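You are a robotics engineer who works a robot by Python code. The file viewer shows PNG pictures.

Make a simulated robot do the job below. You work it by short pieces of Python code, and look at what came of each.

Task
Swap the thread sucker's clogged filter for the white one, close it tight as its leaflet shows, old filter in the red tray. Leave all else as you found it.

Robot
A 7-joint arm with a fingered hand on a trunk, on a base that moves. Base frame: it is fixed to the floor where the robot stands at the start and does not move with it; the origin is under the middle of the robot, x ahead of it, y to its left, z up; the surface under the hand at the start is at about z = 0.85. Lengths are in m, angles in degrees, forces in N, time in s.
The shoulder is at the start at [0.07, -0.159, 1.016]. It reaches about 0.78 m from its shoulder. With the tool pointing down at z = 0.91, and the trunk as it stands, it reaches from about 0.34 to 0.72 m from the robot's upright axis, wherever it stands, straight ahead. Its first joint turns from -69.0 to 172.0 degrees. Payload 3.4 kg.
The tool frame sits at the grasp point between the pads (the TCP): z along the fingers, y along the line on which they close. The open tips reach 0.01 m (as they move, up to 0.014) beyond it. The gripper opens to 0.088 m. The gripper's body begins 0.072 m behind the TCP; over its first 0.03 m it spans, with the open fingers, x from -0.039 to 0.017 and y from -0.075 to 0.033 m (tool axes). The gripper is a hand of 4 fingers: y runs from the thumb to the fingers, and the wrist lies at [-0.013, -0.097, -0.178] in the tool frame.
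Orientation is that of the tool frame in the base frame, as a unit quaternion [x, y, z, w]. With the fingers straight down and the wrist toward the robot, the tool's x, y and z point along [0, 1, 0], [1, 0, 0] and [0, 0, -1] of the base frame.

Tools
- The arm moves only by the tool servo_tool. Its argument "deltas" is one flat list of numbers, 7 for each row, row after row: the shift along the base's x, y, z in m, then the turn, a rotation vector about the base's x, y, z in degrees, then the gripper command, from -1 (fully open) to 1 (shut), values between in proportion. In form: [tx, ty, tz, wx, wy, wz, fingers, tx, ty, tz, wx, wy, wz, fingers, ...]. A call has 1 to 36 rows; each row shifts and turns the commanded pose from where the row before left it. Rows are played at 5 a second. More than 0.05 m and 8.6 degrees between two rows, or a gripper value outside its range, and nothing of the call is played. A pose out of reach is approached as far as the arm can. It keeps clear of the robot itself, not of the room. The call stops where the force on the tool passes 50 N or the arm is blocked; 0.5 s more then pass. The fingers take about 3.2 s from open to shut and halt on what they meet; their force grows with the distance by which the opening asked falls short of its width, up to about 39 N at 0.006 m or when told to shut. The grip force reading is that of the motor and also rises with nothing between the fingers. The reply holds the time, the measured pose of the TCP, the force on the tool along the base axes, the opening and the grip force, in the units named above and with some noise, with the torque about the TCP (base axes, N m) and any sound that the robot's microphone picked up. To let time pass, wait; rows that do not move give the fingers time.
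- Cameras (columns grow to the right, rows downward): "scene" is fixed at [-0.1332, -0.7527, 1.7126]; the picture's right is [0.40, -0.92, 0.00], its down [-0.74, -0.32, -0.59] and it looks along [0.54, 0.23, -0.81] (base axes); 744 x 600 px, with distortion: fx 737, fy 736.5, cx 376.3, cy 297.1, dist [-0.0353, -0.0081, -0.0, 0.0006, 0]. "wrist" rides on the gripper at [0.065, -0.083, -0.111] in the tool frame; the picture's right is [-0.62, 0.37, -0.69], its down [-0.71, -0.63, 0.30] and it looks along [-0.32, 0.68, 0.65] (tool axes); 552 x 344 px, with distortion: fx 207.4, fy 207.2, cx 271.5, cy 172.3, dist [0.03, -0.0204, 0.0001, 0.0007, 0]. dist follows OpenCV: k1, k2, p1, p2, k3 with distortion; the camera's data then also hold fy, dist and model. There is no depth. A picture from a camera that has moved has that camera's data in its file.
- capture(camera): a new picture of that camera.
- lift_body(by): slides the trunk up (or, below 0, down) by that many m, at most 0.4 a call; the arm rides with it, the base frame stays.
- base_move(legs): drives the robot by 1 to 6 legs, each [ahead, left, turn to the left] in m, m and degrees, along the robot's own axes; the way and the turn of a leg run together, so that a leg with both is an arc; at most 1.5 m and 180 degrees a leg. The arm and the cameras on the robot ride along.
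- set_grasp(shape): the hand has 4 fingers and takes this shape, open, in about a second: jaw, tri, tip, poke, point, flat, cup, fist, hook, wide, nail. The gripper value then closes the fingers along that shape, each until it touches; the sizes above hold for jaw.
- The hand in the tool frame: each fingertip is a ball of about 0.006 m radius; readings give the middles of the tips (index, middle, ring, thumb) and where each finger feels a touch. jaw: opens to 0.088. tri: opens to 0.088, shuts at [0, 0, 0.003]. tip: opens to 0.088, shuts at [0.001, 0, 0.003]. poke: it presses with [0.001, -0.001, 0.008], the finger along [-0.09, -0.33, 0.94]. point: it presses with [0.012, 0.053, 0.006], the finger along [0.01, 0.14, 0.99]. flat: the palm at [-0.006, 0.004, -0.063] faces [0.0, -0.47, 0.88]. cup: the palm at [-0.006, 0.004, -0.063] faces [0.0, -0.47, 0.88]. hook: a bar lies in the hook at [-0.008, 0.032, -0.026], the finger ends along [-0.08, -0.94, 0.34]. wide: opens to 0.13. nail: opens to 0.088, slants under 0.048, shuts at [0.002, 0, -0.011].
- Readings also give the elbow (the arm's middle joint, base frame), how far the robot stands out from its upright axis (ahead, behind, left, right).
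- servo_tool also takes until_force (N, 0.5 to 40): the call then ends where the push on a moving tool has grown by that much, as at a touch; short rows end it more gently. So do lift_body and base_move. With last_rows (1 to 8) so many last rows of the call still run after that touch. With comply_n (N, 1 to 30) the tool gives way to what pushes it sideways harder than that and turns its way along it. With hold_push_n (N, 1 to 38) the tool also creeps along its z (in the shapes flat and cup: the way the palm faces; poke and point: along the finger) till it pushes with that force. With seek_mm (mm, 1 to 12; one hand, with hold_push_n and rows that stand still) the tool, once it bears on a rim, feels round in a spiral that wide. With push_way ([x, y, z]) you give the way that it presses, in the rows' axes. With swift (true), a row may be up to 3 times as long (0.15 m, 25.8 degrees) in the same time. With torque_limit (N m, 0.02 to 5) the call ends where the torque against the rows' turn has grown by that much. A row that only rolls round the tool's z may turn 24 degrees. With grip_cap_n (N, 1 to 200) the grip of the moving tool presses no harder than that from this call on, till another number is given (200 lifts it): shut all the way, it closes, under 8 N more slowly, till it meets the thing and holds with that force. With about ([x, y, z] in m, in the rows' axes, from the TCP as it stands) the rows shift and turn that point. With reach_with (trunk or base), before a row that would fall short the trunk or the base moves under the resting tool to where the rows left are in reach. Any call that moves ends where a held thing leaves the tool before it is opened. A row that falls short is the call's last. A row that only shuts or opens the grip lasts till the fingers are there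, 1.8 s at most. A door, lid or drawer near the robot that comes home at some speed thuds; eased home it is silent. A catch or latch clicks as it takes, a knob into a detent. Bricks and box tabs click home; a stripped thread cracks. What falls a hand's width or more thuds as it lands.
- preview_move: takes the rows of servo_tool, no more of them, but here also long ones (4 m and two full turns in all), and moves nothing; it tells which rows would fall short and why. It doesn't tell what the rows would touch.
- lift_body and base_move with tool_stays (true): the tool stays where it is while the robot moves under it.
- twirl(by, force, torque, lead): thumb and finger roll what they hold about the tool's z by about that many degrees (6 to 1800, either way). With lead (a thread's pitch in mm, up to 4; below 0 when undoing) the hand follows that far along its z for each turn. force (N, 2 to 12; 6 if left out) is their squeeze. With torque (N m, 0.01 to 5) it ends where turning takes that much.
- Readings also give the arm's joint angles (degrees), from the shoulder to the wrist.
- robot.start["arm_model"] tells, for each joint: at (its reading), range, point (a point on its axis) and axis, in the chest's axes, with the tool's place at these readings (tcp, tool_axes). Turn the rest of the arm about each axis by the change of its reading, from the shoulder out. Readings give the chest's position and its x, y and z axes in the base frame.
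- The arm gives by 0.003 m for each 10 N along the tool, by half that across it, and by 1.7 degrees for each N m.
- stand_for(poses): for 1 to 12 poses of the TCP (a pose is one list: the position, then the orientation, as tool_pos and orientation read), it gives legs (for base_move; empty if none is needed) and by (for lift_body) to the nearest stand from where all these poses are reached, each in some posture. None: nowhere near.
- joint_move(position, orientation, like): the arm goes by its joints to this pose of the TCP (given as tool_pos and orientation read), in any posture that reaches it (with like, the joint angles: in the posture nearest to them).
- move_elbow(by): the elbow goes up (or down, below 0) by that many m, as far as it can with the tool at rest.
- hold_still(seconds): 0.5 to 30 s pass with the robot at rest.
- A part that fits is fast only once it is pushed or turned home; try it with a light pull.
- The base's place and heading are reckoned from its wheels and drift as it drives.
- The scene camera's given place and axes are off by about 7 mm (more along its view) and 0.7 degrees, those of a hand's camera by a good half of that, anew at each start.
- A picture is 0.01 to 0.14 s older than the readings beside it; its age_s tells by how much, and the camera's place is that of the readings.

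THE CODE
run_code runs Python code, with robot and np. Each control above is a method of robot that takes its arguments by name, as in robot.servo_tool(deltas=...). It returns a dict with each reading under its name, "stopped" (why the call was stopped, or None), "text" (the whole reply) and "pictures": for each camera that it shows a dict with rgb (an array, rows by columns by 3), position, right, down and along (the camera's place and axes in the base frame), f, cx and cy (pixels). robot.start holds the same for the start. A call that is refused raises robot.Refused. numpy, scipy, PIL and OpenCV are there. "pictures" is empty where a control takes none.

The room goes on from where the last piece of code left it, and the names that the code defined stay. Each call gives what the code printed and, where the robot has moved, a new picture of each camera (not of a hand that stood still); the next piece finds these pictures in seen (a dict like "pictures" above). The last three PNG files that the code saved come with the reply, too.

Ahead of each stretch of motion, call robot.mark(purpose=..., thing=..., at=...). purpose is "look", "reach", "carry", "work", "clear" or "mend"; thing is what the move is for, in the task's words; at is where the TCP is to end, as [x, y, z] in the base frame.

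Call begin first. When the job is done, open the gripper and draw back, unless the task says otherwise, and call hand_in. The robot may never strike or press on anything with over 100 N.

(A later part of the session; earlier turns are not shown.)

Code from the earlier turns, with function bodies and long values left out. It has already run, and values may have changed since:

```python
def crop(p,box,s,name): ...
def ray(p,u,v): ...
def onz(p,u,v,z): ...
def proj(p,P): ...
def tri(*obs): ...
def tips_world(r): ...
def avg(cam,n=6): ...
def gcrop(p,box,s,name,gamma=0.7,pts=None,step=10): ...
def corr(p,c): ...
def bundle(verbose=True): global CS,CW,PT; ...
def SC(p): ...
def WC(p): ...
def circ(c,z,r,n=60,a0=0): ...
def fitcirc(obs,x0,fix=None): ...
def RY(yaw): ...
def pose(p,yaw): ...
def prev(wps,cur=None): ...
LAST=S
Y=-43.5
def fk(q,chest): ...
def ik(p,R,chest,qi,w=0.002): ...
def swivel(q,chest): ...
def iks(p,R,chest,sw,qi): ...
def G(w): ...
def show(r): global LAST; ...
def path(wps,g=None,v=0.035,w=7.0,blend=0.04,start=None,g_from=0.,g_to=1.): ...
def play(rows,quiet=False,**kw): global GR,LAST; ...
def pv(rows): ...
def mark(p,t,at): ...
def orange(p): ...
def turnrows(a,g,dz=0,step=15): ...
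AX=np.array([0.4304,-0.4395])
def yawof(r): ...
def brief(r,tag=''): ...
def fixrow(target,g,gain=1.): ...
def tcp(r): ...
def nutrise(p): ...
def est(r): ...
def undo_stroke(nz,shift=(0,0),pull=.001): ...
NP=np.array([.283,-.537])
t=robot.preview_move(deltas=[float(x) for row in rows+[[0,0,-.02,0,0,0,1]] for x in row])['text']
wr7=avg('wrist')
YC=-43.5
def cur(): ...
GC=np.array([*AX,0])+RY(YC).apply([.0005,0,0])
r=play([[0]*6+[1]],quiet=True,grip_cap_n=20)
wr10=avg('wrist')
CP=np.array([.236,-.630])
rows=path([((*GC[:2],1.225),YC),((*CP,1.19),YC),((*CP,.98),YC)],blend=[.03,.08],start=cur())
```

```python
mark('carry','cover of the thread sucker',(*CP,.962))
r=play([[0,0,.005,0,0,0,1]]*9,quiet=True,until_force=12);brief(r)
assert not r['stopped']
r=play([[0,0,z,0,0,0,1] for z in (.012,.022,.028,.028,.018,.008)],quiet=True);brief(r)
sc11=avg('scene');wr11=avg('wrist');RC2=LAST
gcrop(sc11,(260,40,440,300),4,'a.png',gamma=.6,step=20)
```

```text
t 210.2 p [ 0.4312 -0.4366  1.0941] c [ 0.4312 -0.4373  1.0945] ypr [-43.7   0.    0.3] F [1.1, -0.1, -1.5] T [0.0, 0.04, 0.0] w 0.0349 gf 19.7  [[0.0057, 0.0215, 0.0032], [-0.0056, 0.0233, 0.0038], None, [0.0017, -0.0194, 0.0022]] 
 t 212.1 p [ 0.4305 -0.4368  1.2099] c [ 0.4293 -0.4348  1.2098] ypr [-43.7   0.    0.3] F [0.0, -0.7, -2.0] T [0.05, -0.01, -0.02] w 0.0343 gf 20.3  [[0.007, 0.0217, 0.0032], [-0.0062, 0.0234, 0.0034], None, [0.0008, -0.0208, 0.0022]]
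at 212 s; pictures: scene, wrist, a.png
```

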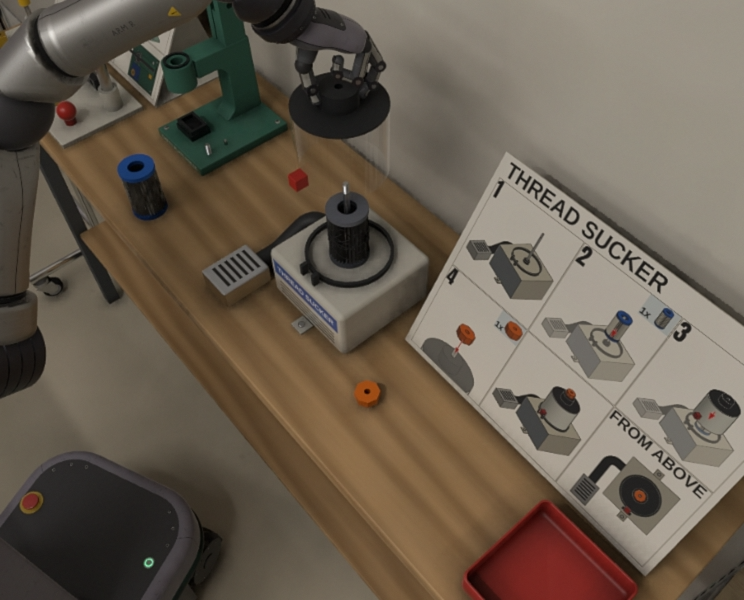

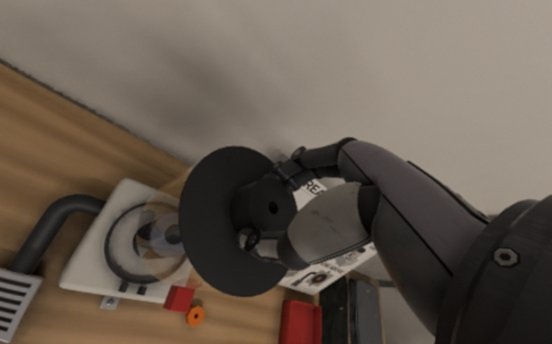

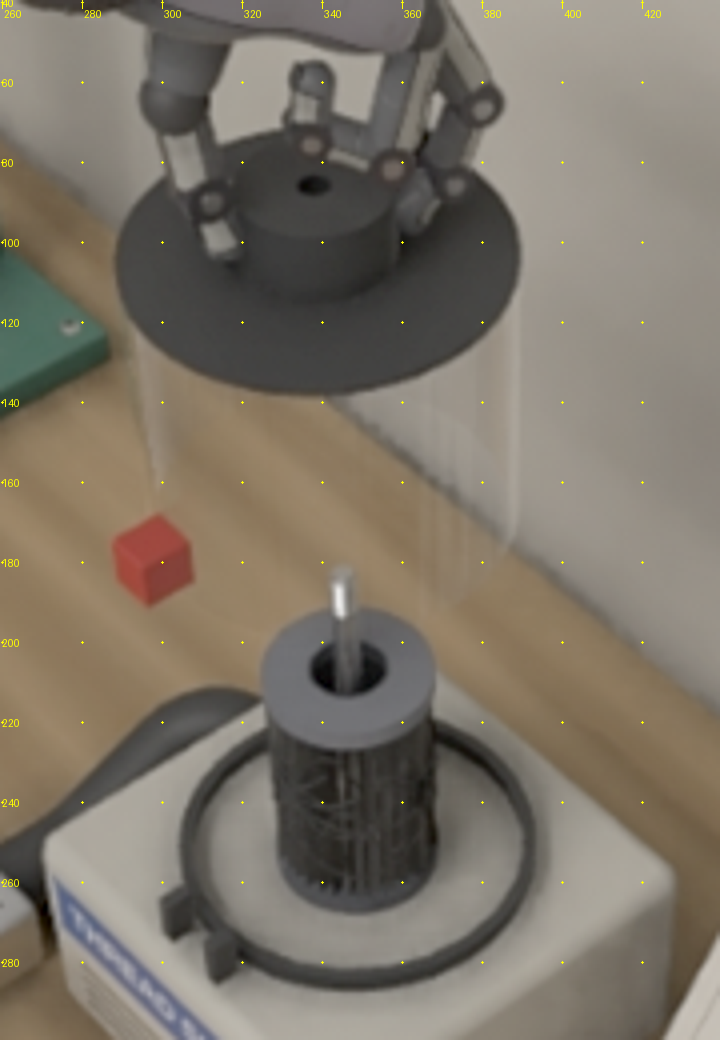

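```python
rows=path([((*CP,1.205),YC),((*CP,.976),YC)],blend=[.11],start=cur())
r=play(rows,quiet=True);brief(r)
assert not r['stopped']
r=play([[0,0,-.0025,0,0,0,1]]*11,quiet=True,until_force=3);brief(r);RCP=LAST
wr12=avg('wrist');sc12=avg('scene')
gcrop(sc12,(295,170,405,290),9,'a.png',gamma=.6,pts=proj(SC(sc12),np.vstack([circ(AX,1.03,.028),circ(AX,1.03,.012,20),circ(AX,.94,.028)])))
```

```text
t 215.8 p [ 0.2366 -0.6291  0.9763] c [ 0.2347 -0.6282  0.9779] ypr [-43.8  -0.2  -0.2] F [-0.6, 0.4, -2.5] T [0.03, -0.02, 0.02] w 0.0339 gf 19.6  [[0.0058, 0.0219, 0.0031], [-0.0057, 0.0238, 0.0033], None, [0.0006, -0.0203, 0.0015]] 
 t 218.2 p [ 0.2352 -0.6296  0.9594] c [ 0.2332 -0.6292  0.9595] ypr [-43.8  -0.1  -0.3] F [0.3, -0.5, -0.8] T [0.0, 0.02, -0.02] w 0.0343 gf 20.1 stopped in row 10: the force on the tool changed by as much as was asked; the commanded pose now lies on the row's line, as far along as the tool got [[0.0061, 0.0214, 0.0029], [-0.0064, 0.0234, 0.0031], None, [0.0002, -0.0192, 0.0024]]
at 218 s; pictures: scene, wrist, a.png
```

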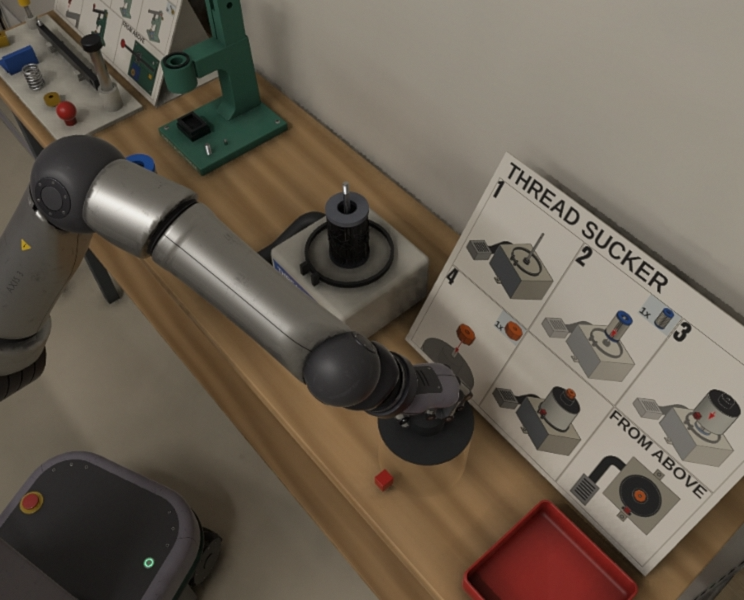

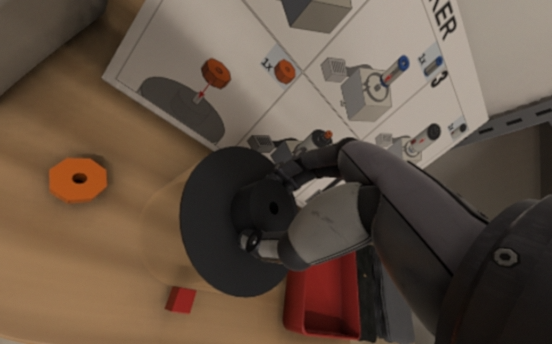

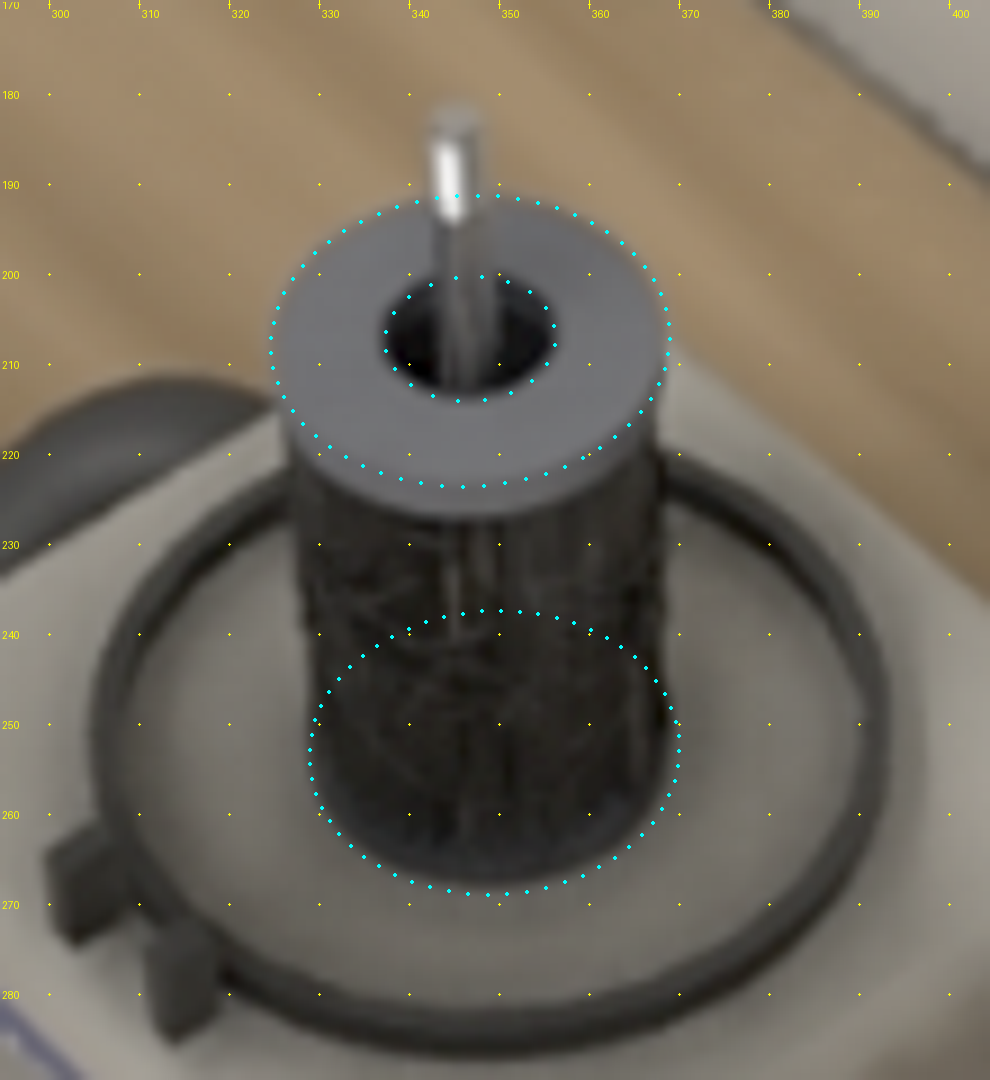

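```python
mark('clear','cover of the thread sucker',(*CP,1.03))
r=play([[0]*6+[G(.064)]],quiet=True);brief(r)
wr13=avg('wrist');sc13=avg('scene');RCP2=LAST
mark('reach','clogged filter',(*AX,1.02))
c=est(LAST)
rows=path([((*c[:2],1.09),YC),((*GC[:2],1.135),YC),((*GC[:2],1.02),YC)],g=G(.076),blend=[.08,.04],g_from=.2,g_to=.7,start=cur())
r=play(rows,quiet=True);brief(r)
assert not r['stopped'] and np.linalg.norm(r['force'])<3
r=play([[0]*6+[1]],quiet=True,grip_cap_n=15);brief(r);RF=LAST
wr14=avg('wrist');sc14=avg('scene')
gcrop(wr13,(270,240,430,344),7,'a.png',gamma=.6)
gcrop(sc14,(450,480,660,600),6,'b.png',gamma=.6)
```

```text
t 219.6 p [ 0.2357 -0.6293  0.9595] c [ 0.2339 -0.6289  0.9597] ypr [-43.7  -0.2  -0.3] F [-0.18, -0.16, -0.55] T [0.0, -0.02, 0.0] w 0.0645 gf 0.0   
 t 223.2 p [ 0.4333 -0.4408  1.0179] c [ 0.4322 -0.4412  1.0207] ypr [-43.3   0.1   0.4] F [0.3, 0.4, 0.0] T [0.03, 0.02, 0.02] w 0.0758 gf 0.0   
 t 225.2 p [ 0.4332 -0.441   1.0182] c [ 0.4322 -0.4414  1.0211] ypr [-43.3   0.1   0.4] F [-0.02, 0.04, -0.08] T [0.03, 0.0, -0.01] w 0.0469 gf 14.9  [[0.0083, 0.0255, 0.0038], [-0.0055, 0.0262, 0.0027], None, [-0.0007, -0.028, 0.0023]]
at 225 s; pictures: scene, wrist, a.png, b.png
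```

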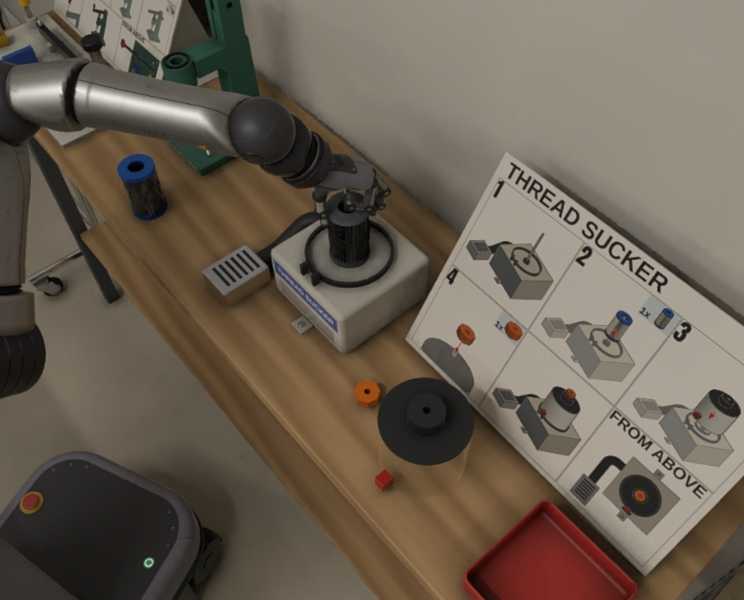

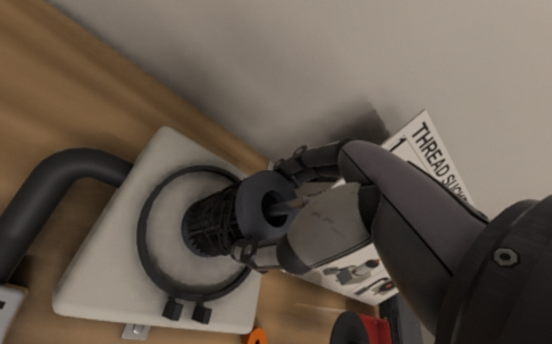

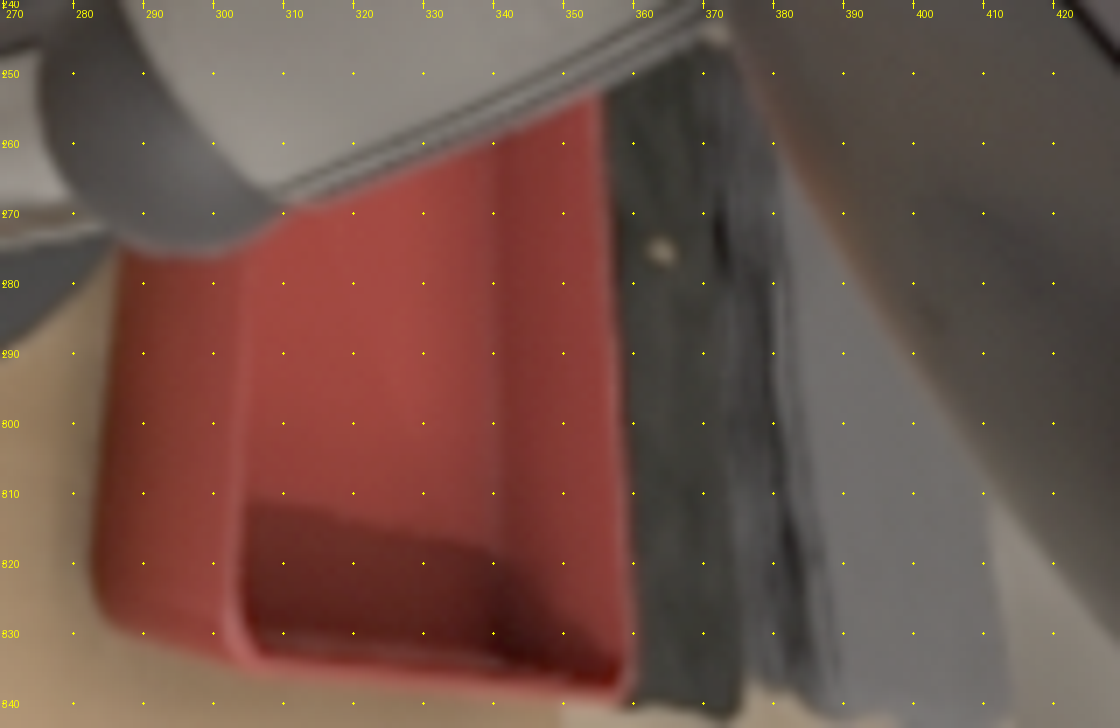

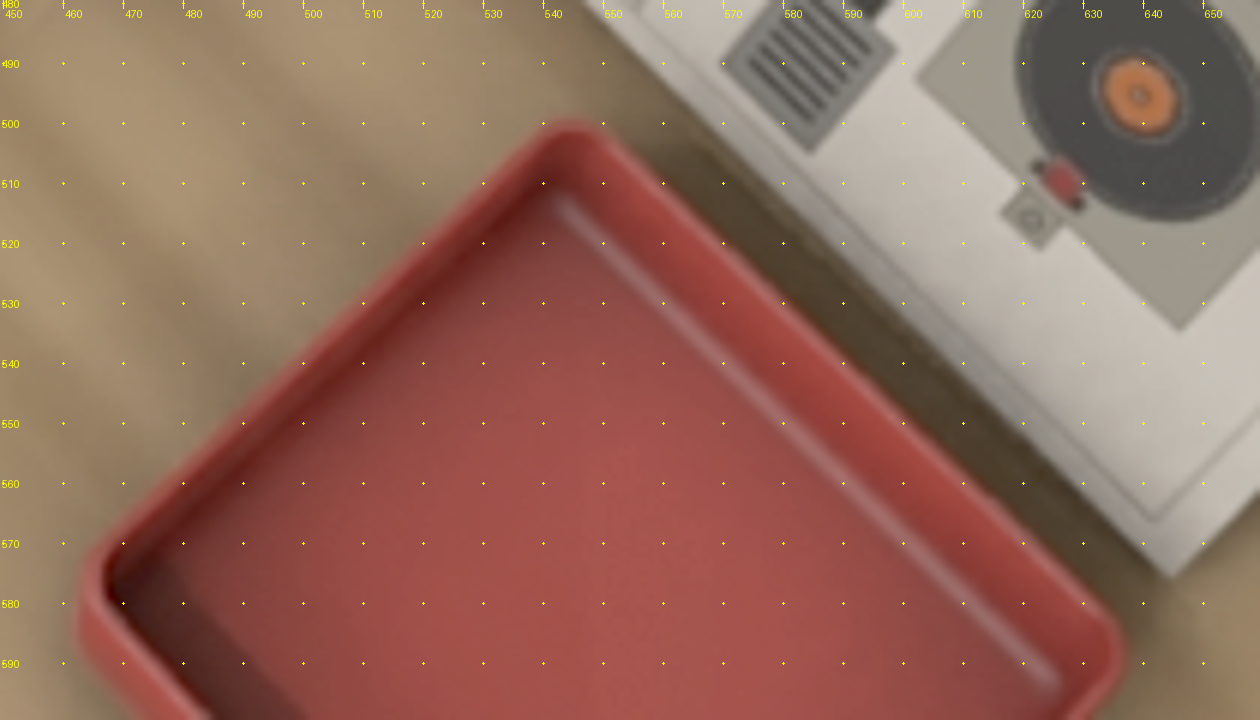

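```python
X,e=tri((SC(sc14),465.5,576),(WC(wr13),303,332));print(X,e)
cs=[onz(SC(sc14),u,v,X[2]) for u,v in [(465.5,576),(545,501),(636,588)]];print(cs,(cs[0]+cs[2])/2)
TP=(cs[0]+cs[2])[:2]/2+np.array([.422,.906])*.012
mark('carry','clogged filter',(*TP,.932))
r=play([[0,0,.005,0,0,0,1]]*4,quiet=True,until_force=10);brief(r)
assert not r['stopped']
r=show(robot.lift_body(by=.14))
YT=-75
rows=path([((*TP,1.12),YT),((*TP,.946),YT)],blend=[.06],start=cur());print(len(rows));pv(rows+[[0,0,-.02,0,0,0,1]])
```

```text
[ 0.1073 -0.7324  0.8869] [0.0027, 0.0027]
[array([ 0.1095, -0.7341,  0.8869]), array([ 0.227 , -0.7876,  0.8869]), array([ 0.1732, -0.9067,  0.8869])] [ 0.1414 -0.8204  0.8869]
 t 226.6 p [ 0.4318 -0.4392  1.04  ] c [ 0.4295 -0.4394  1.0404] ypr [-43.3   0.1   0.4] F [-0.4, 0.6, -1.0] T [-0.03, -0.03, -0.03] w 0.0469 gf 15.1  [[0.0064, 0.0264, 0.0043], [-0.0058, 0.0263, 0.0029], None, [-0.0003, -0.0283, 0.0031]] 
time: 228.9
tool_pos: [0.4323, -0.4406, 1.1782]
orientation: [0.918, 0.396, 0.002, -0.001]
force: [-0.2, -1.3, -0.7]
wrist_torque: [-0.02, -0.02, 0.02]
width: 0.046
finger_force: 15.1
shape: tri
fingertips: [[0.007, 0.0299, 0.0035], [-0.0072, 0.0288, 0.004], [-0.0205, -0.0042, -0.055], [-0.0001, -0.0312, 0.0019]]
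touch: [[0.0073, 0.026, 0.0025], [-0.0055, 0.0258, 0.0031], -, [0.0001, -0.0281, 0.0021]]
joint angles: [134.1, -17.7, -80.8, 99.8, 71.7, -59.5, -41.5]
elbow: [0.2724, -0.1011, 1.3458]
trunk travel left (down, up): [-0.779, 0.061]
robot x, y, heading: [0.0032, -0.0007, 0.0]
stands out: [0.477, 0.225, 0.227, 0.49]
chest position: [0.001, -0.0019, 1.156]
chest axes: [[1.0, 0.0, -0.0007], [0.0, 1.0, 0.0012], [0.0007, -0.0012, 1.0]]
yaw,pitch,roll [-43.33   0.01   0.26]
20
every row is in reach
fingertips at the last pose, as now bent (base frame): [[0.16, -0.835, 0.923], [0.147, -0.839, 0.922], [0.125, -0.811, 0.981], [0.138, -0.778, 0.924]]
at 229 s; pictures: scene, wrist
```

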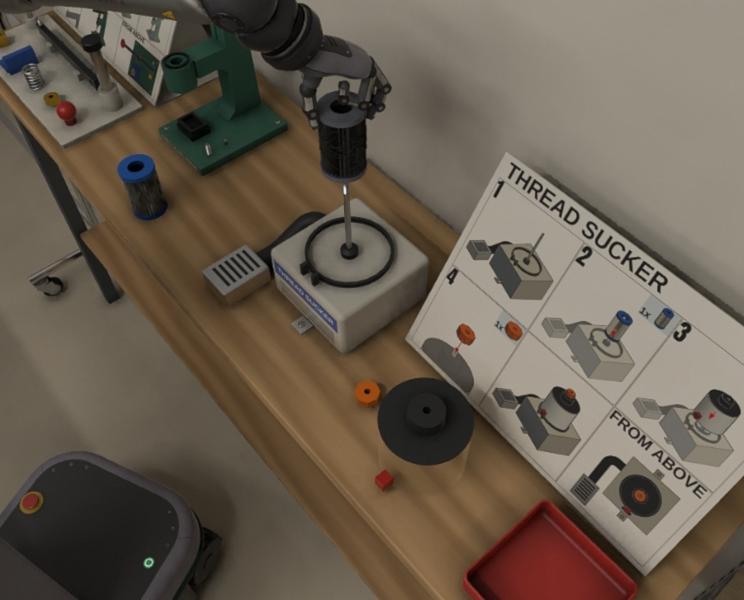

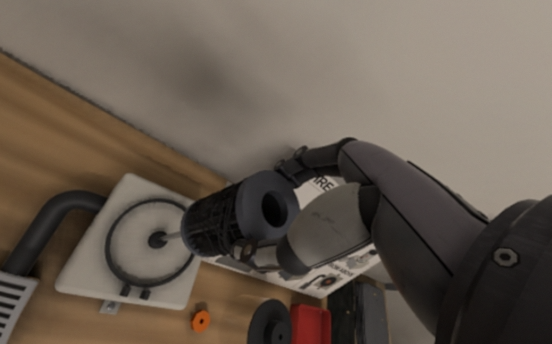

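```python
sc15=avg('scene');wr15=avg('wrist');RF2=LAST
r=play(rows,quiet=True);brief(r)
assert not r['stopped']
r=play([[0,0,-.0025,0,0,0,1]]*9,quiet=True,until_force=2.5);brief(r);print(r['text'])
sc16=avg('scene')
gcrop(sc16,(295,170,405,290),8,'a.png',gamma=.6,pts=proj(SC(sc16),np.vstack([circ(AX,.942,.011,16),circ(AX,1.073,.004,8)])))
FP=np.array([.449,-.0705])
gcrop(sc15,(100,140,200,240),9,'b.png',gamma=.6,pts=proj(SC(sc16),np.vstack([circ(FP,.852,.028,30),circ(FP,.941,.028,30),circ(FP,.941,.012,12)])))
```

```text
t 234.0 p [ 0.148  -0.8073  0.9474] c [ 0.1471 -0.8062  0.9476] ypr [-75.1   0.2  -0.3] F [0.2, 0.8, -0.1] T [0.0, -0.01, -0.02] w 0.0459 gf 14.8  [[0.0068, 0.0257, 0.0041], [-0.0052, 0.0255, 0.0027], None, [-0.0005, -0.0282, 0.0021]] 
 t 236.2 p [ 0.1464 -0.8079  0.933 ] c [ 0.1446 -0.8095  0.9331] ypr [-75.3   0.1  -0.2] F [-1.1, 0.1, 1.3] T [0.02, 0.02, 0.03] w 0.0455 gf 15.4 stopped in row 8: the force on the tool changed by as much as was asked; the commanded pose now lies on the row's line, as far along as the tool got [[0.008, 0.0256, 0.0037], [-0.0061, 0.026, 0.0024], None, [0.0005, -0.0279, 0.0017]] 
time: 236.2
tool_pos: [0.1464, -0.8079, 0.933]
orientation: [0.992, 0.128, -0.002, -0.001]
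force: [-1.1, 0.1, 1.3]
wrist_torque: [0.02, 0.02, 0.03]
width: 0.0455
finger_force: 15.4
shape: tri
fingertips: [[0.0078, 0.0285, 0.0031], [-0.0071, 0.0289, 0.0026], [-0.0205, -0.0042, -0.055], [0.0007, -0.0323, 0.0018]]
touch: [[0.008, 0.0256, 0.0037], [-0.0061, 0.026, 0.0024], -, [0.0005, -0.0279, 0.0017]]
joint angles: [123.8, 70.9, -71.4, 37.5, 62.3, -38.4, -35.7]
elbow: [0.132, -0.4314, 1.19]
joints allow a turn about the tool's z of: [40.0, -10.0]
trunk travel left (down, up): [-0.779, 0.061]
robot x, y, heading: [0.0032, -0.0007, 0.0]
stands out: [0.225, 0.225, 0.226, 0.867]
chest position: [-0.0004, -0.0035, 1.1563]
chest axes: [[1.0, 0.0, 0.0003], [0.0, 1.0, 0.0023], [-0.0003, -0.0023, 1.0]]
stopped in row 8: the force on the tool changed by as much as was asked; the commanded pose now lies on the row's line, as far along as the tool got
at 236 s; pictures: scene, wrist, a.png, b.png
```

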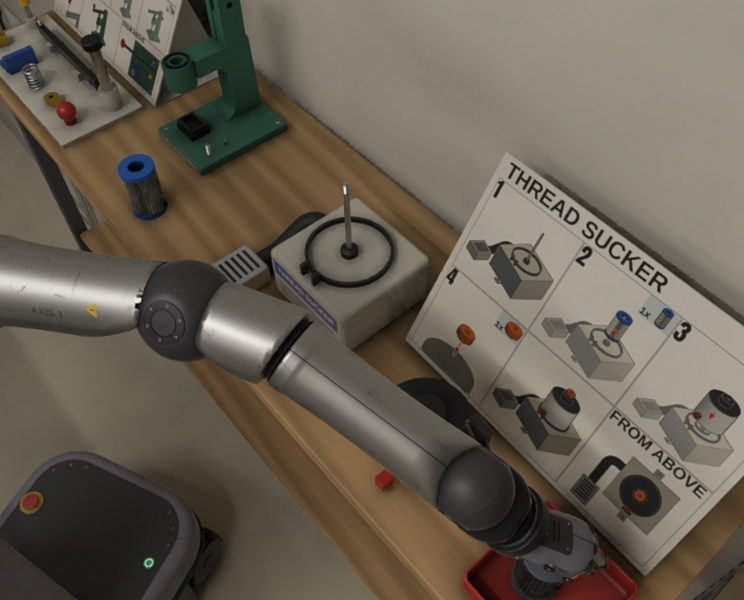

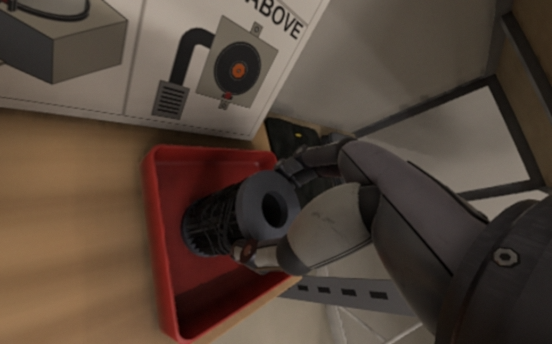

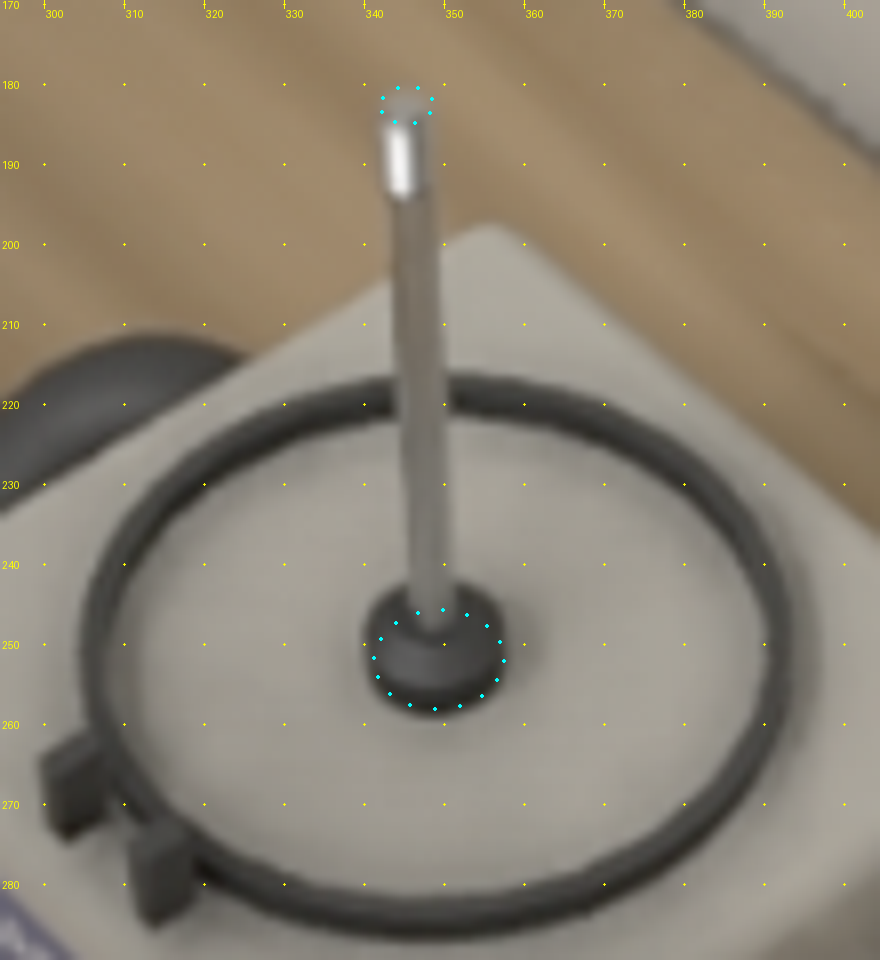

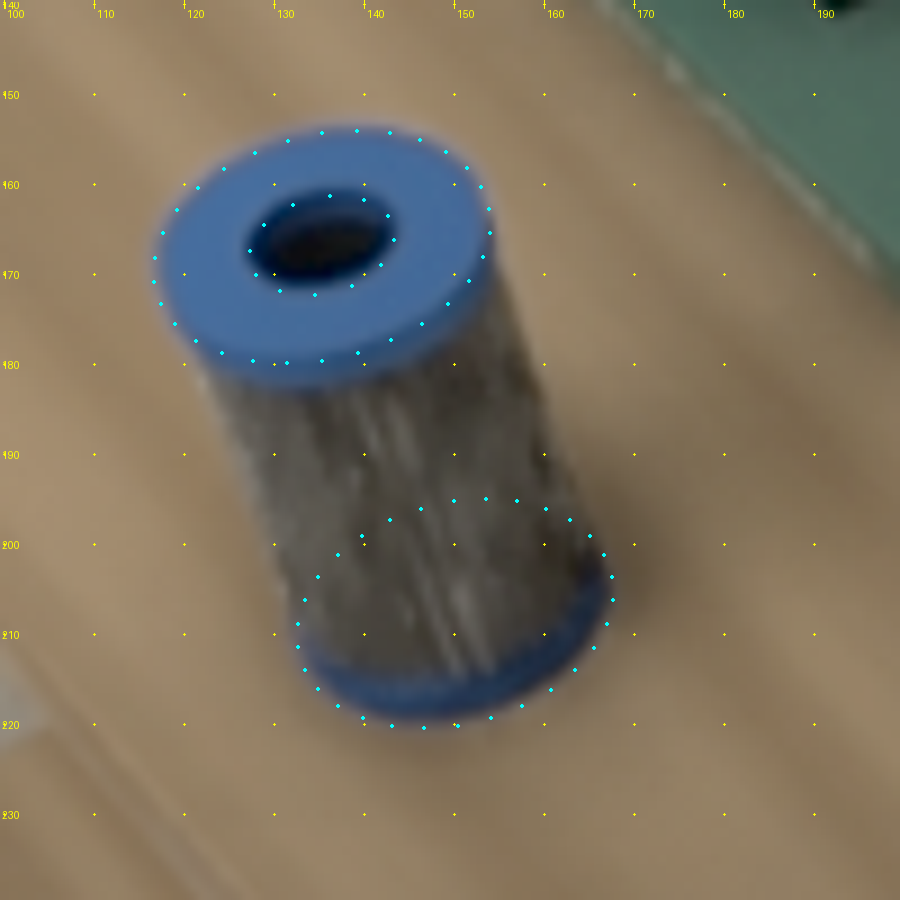

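```python
FP=np.array([.450,-.0695])
c=est(LAST)
for YF in (-10,10,30):
  for via,yv in (((.40,-.43,1.13),-30),((.33,-.39,1.03),-20)):
    print(YF,via)
    rows=path([((*c[:2],1.04),YT),(via,yv),((*FP,1.03),YF),((*FP,.928),YF)],g=G(.08),blend=[.06,.15,.05],v=.045,start=cur())
    print(len(rows));pv(rows)
```

```text
-10 (0.4, -0.43, 1.13)
25
would fall short: row 18, 19, 20, 21, 22 (row 18: the arm would meet the robot's body; short by 0.043 m and 2.0 degrees; another posture of the arm reaches the last pose; with reach_with the robot looks for a place from which the rows are in reach)
fingertips at the last pose, as now bent (base frame): [[0.48, -0.067, 0.924], [0.478, -0.081, 0.924], [0.443, -0.09, 0.982], [0.419, -0.063, 0.925]]
-10 (0.33, -0.39, 1.03)
24
would fall short: row 17, 18, 19, 20, 21, 22, 23, 24 (row 17: the arm would meet the robot's body; short by 0.006 m and 0.0 degrees; another posture of the arm reaches the last pose; with reach_with the robot looks for a place from which the rows are in reach)
fingertips at the last pose, as now bent (base frame): [[0.48, -0.066, 0.924], [0.478, -0.081, 0.924], [0.443, -0.09, 0.982], [0.419, -0.063, 0.925]]
10 (0.4, -0.43, 1.13)
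25
would fall short: row 18, 19, 20, 21 (row 18: the arm would meet the robot's body; short by 0.014 m and 1.0 degrees; another posture of the arm reaches the last pose; with reach_with the robot looks for a place from which the rows are in reach)
fingertips at the last pose, as now bent (base frame): [[0.478, -0.057, 0.924], [0.48, -0.071, 0.924], [0.45, -0.091, 0.982], [0.419, -0.074, 0.925]]
10 (0.33, -0.39, 1.03)
24
would fall short: row 18, 19, 20 (row 18: the arm would meet the robot's body; short by 0.015 m and 1.0 degrees; another posture of the arm reaches the last pose; with reach_with the robot looks for a place from which the rows are in reach)
fingertips at the last pose, as now bent (base frame): [[0.477, -0.056, 0.924], [0.48, -0.071, 0.924], [0.45, -0.091, 0.982], [0.418, -0.074, 0.925]]
30 (0.4, -0.43, 1.13)
25
every row is in reach
fingertips at the last pose, as now bent (base frame): [[0.471, -0.048, 0.924], [0.479, -0.061, 0.924], [0.458, -0.09, 0.982], [0.422, -0.085, 0.925]]
30 (0.33, -0.39, 1.03)
24
every row is in reach
fingertips at the last pose, as now bent (base frame): [[0.471, -0.048, 0.924], [0.479, -0.061, 0.924], [0.457, -0.09, 0.982], [0.422, -0.085, 0.925]]
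at 236 s; pictures: scene, wrist
```

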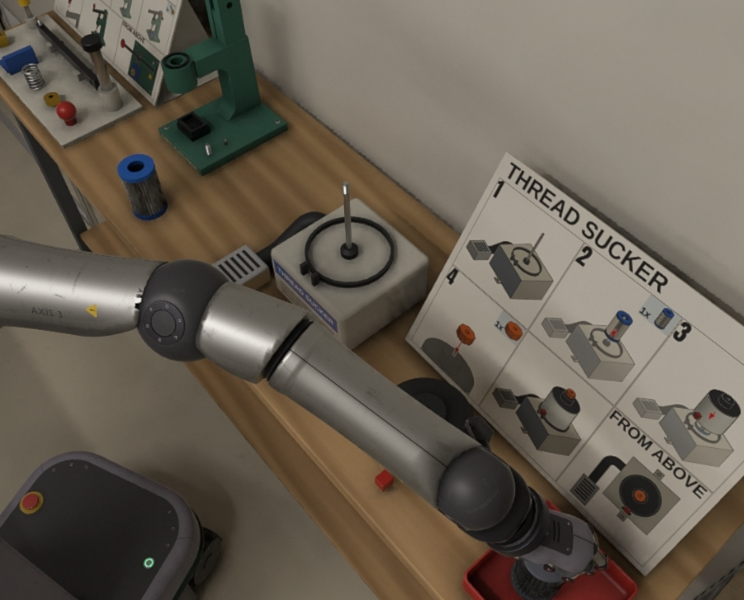

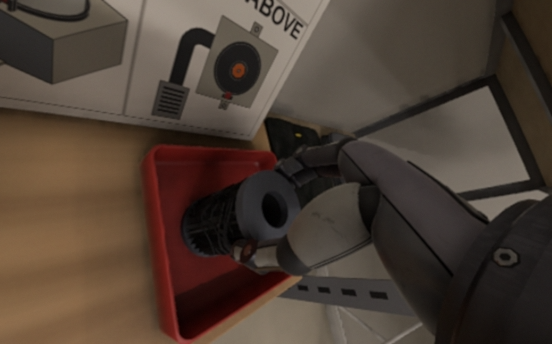

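```python
YF=30
mark('clear','clogged filter',(*c[:2],1.03))
r=play([[0]*6+[G(.078)]],quiet=True);brief(r)
mark('reach','white filter',(*FP,.928))
rows=path([((*c[:2],1.045),YT),((.33,-.39,1.045),-18),((*FP,1.025),YF),((*FP,.968),YF)],blend=[.06,.15,.05],v=.045,start=cur())
t=robot.preview_move(deltas=[float(x) for row in rows for x in row])['text'];print(t);assert t.startswith('every')
r=play(rows,quiet=True);brief(r);print(r['joint angles'])
sc17=avg('scene');wr17=avg('wrist')
gcrop(wr17,(130,130,330,300),6,'a.png',gamma=.8,pts=proj(WC(wr17),np.vstack([circ(FP,.852,.028,30),circ(FP,.940,.028,30),circ(FP,.940,.012,12)])))
```

```text
t 237.6 p [ 0.1466 -0.808   0.933 ] c [ 0.1445 -0.8098  0.9334] ypr [-75.2   0.2  -0.4] F [-0.03, 0.08, 0.15] T [-0.01, 0.02, -0.02] w 0.0786 gf 0.2   
every row is in reach
fingertips at the last pose, as now bent (base frame): [[0.485, -0.04, 0.964], [0.493, -0.053, 0.964], [0.456, -0.091, 1.014], [0.41, -0.093, 0.964]]
 t 243.3 p [ 0.451  -0.066   0.9672] c [ 0.4496 -0.0667  0.9688] ypr [30.4 -0.2  0.1] F [-0.2, -0.8, 0.8] T [0.01, -0.03, 0.0] w 0.0782 gf 0.1   
[154.4, -10.3, 2.1, 127.4, 114.0, -23.2, -130.2]
at 243 s; pictures: scene, wrist, a.png
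```

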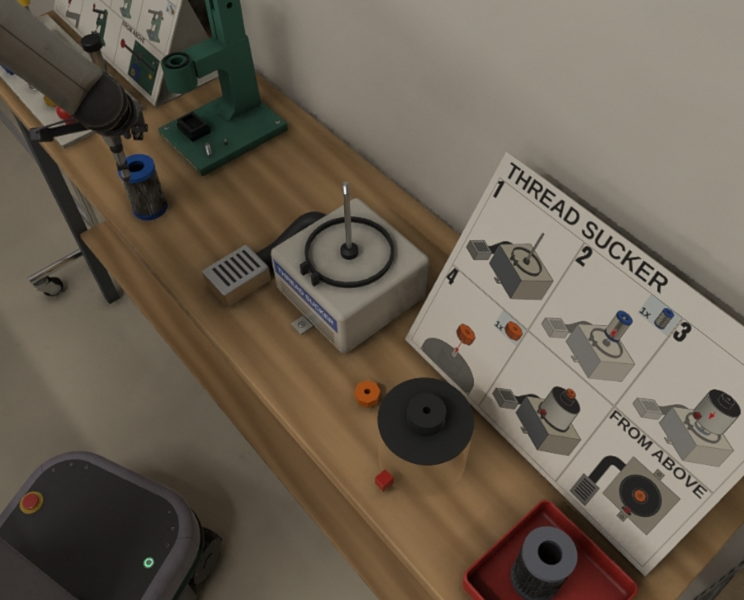

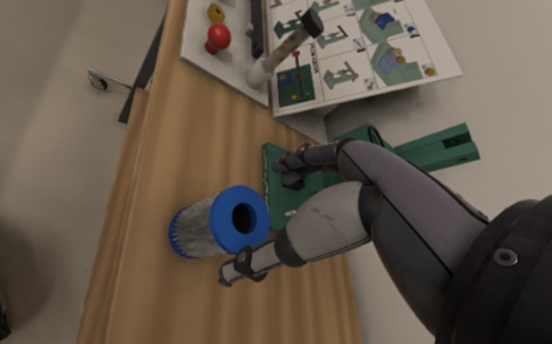

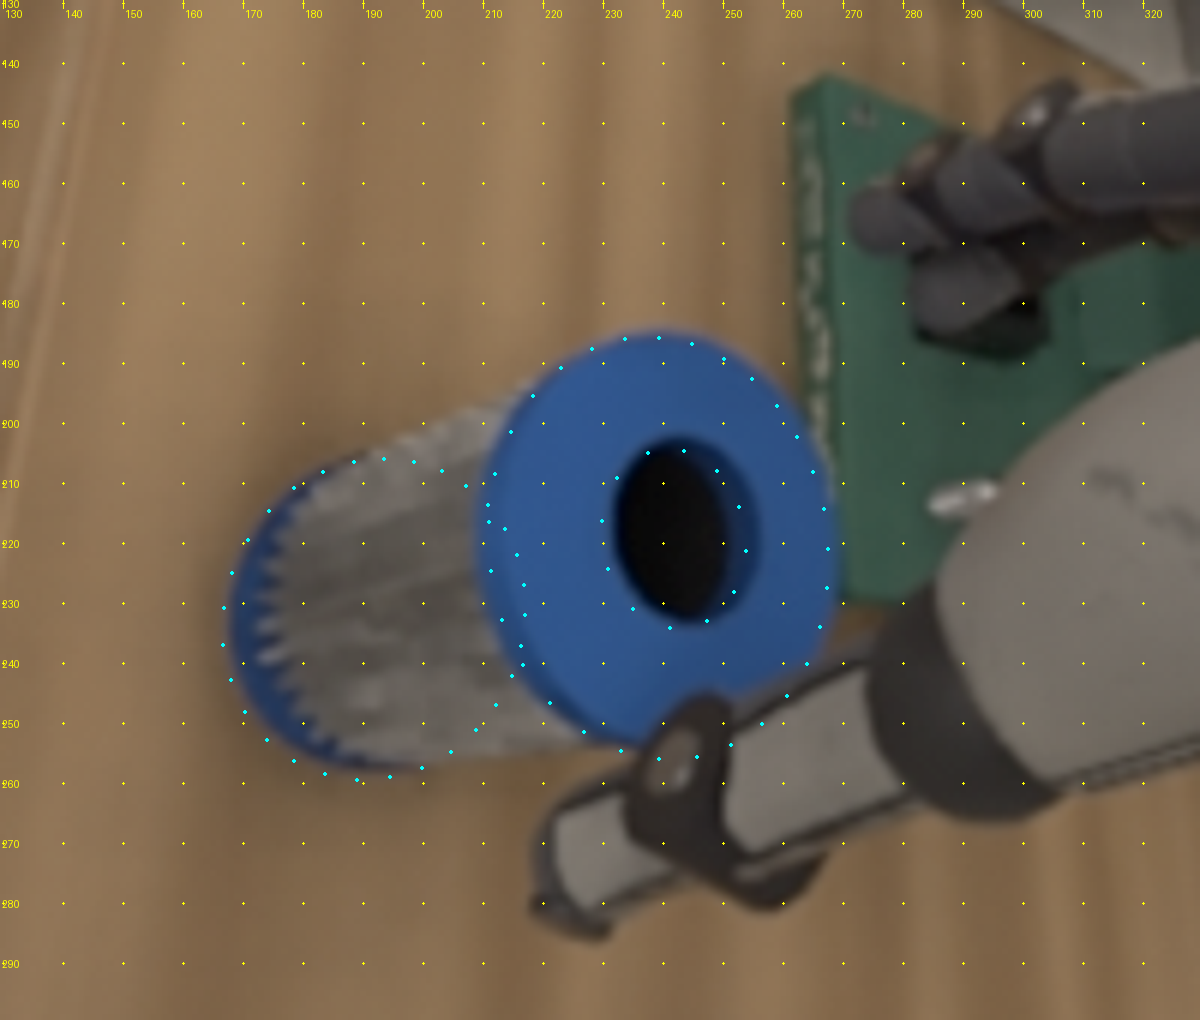

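```python
X,e=tri((SC(sc15),135,165.7),(WC(wr17),244.2,217.6));print(X,e,onz(WC(wr17),244.2,217.6,.9405))
F2=(X[:2]+onz(WC(wr17),244.2,217.6,.9405)[:2])/2
assert np.linalg.norm(F2-FP)<.005
r=play(path([((*F2,.929),YF)],g=G(.072),v=.02,start=cur()),quiet=True);brief(r)
r=play([[0]*6+[1]],quiet=True,grip_cap_n=15);brief(r);RG=LAST
wr18=avg('wrist')
a=np.hstack([wr15['rgb'][140:290,160:320],wr18['rgb'][140:290,160:320]]);crop((255*(a/255.)**.6).astype(np.uint8),(0,0,320,150),4,'a.png')
c=est(LAST)
YI=-20
rows=path([((*c[:2],1.0),YF),((.44,-.27,1.18),5),((*AX,1.175),YI)],blend=[.05,.08],v=.04,start=cur());print(len(rows));pv(rows+[[0,0,-.16,0,0,0,1]])
```

```text
[ 0.4507 -0.069   0.9415] [0.0003, 0.0003] [ 0.4518 -0.0691  0.9405]
 t 244.7 p [ 0.452  -0.072   0.9285] c [ 0.45   -0.0718  0.9294] ypr [29.7 -0.1  0.2] F [-0.4, -0.7, -0.5] T [0.0, 0.01, 0.01] w 0.0729 gf 0.1   
 t 246.7 p [ 0.452  -0.0716  0.9285] c [ 0.4502 -0.0712  0.9294] ypr [29.7 -0.2  0.3] F [-0.01, 0.0, 0.09] T [-0.05, -0.05, -0.01] w 0.0489 gf 15.3  [[0.007, 0.0267, 0.0031], [-0.0069, 0.0255, 0.003], None, [0.0011, -0.0285, 0.0033]] 
15
every row is in reach
fingertips at the last pose, as now bent (base frame): [[0.46, -0.443, 1.011], [0.454, -0.458, 1.011], [0.418, -0.458, 1.065], [0.4, -0.43, 1.011]]
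at 247 s; pictures: scene, wrist, a.png
```

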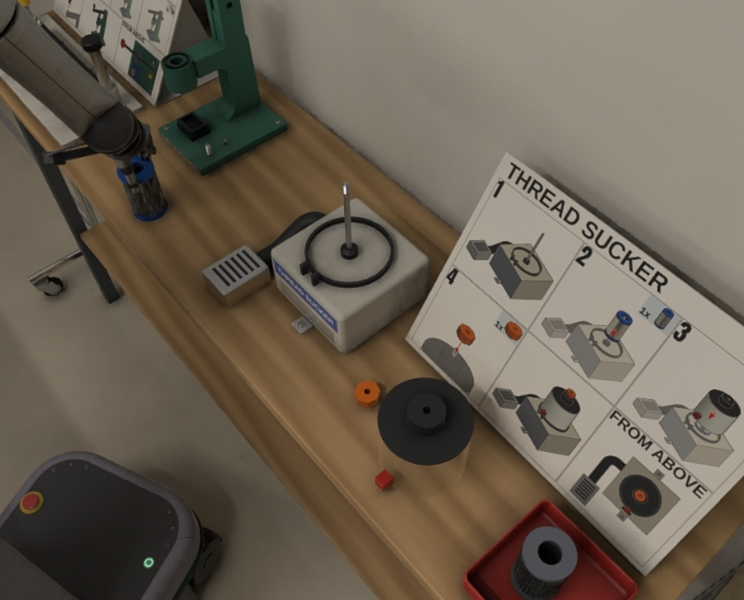

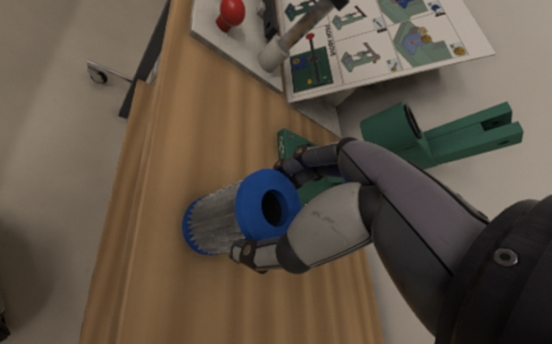

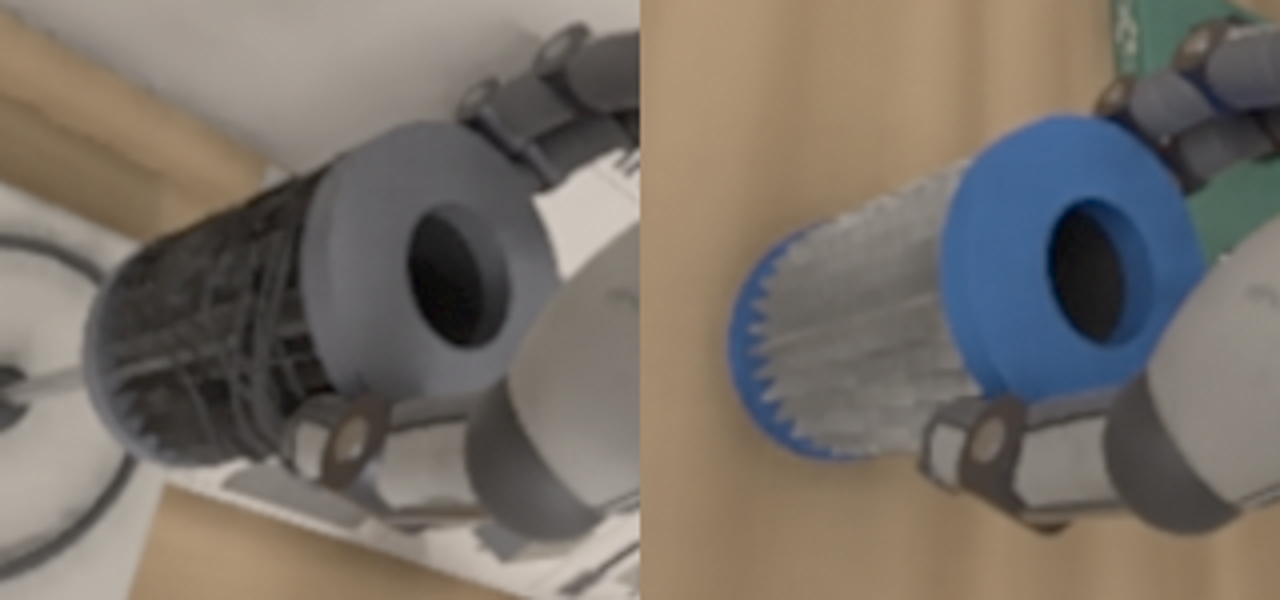

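```python
YI=-40
GI=np.array([*AX,0])+RY(YI).apply([0,.001,0])
rows=path([((*c[:2],1.0),YF),((.44,-.27,1.18),3),((*GI[:2],1.172),YI)],blend=[.05,.08],v=.04,start=cur())
t=robot.preview_move(deltas=[float(x) for row in rows for x in row])['text'];print(t);assert t.startswith('every')
mark('carry','white filter',(*AX,1.02))
r=play(rows,quiet=True);brief(r);print(r['joint angles'])
sc19=avg('scene');wr19=avg('wrist');z=est(r)[2]
P=np.vstack([circ(AX,z-.0775,.028,30),circ(AX,z+.0115,.028,30),circ(AX,z+.0115,.012,12),circ(AX,.942,.011,12)])
gcrop(sc19,(295,70,405,210),8,'a.png',gamma=.7,pts=proj(SC(sc19),P))
gcrop(wr19,(130,140,330,290),6,'b.png',gamma=.7,pts=proj(WC(wr19),P))
```

```text
every row is in reach
fingertips at the last pose, as now bent (base frame): [[0.458, -0.454, 1.168], [0.447, -0.465, 1.168], [0.413, -0.454, 1.222], [0.407, -0.421, 1.168]]
 t 250.8 p [ 0.4293 -0.442   1.171 ] c [ 0.4285 -0.4405  1.173 ] ypr [-39.9   0.4   0. ] F [0.5, -0.4, -0.8] T [0.03, -0.02, -0.02] w 0.0489 gf 15.0  [[0.0067, 0.0257, 0.0034], [-0.0072, 0.0245, 0.0032], None, [0.0012, -0.0291, 0.0037]] 
[153.0, 85.1, 60.3, 100.9, 71.3, 98.4, -133.1]
at 251 s; pictures: scene, wrist, a.png, b.png
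```

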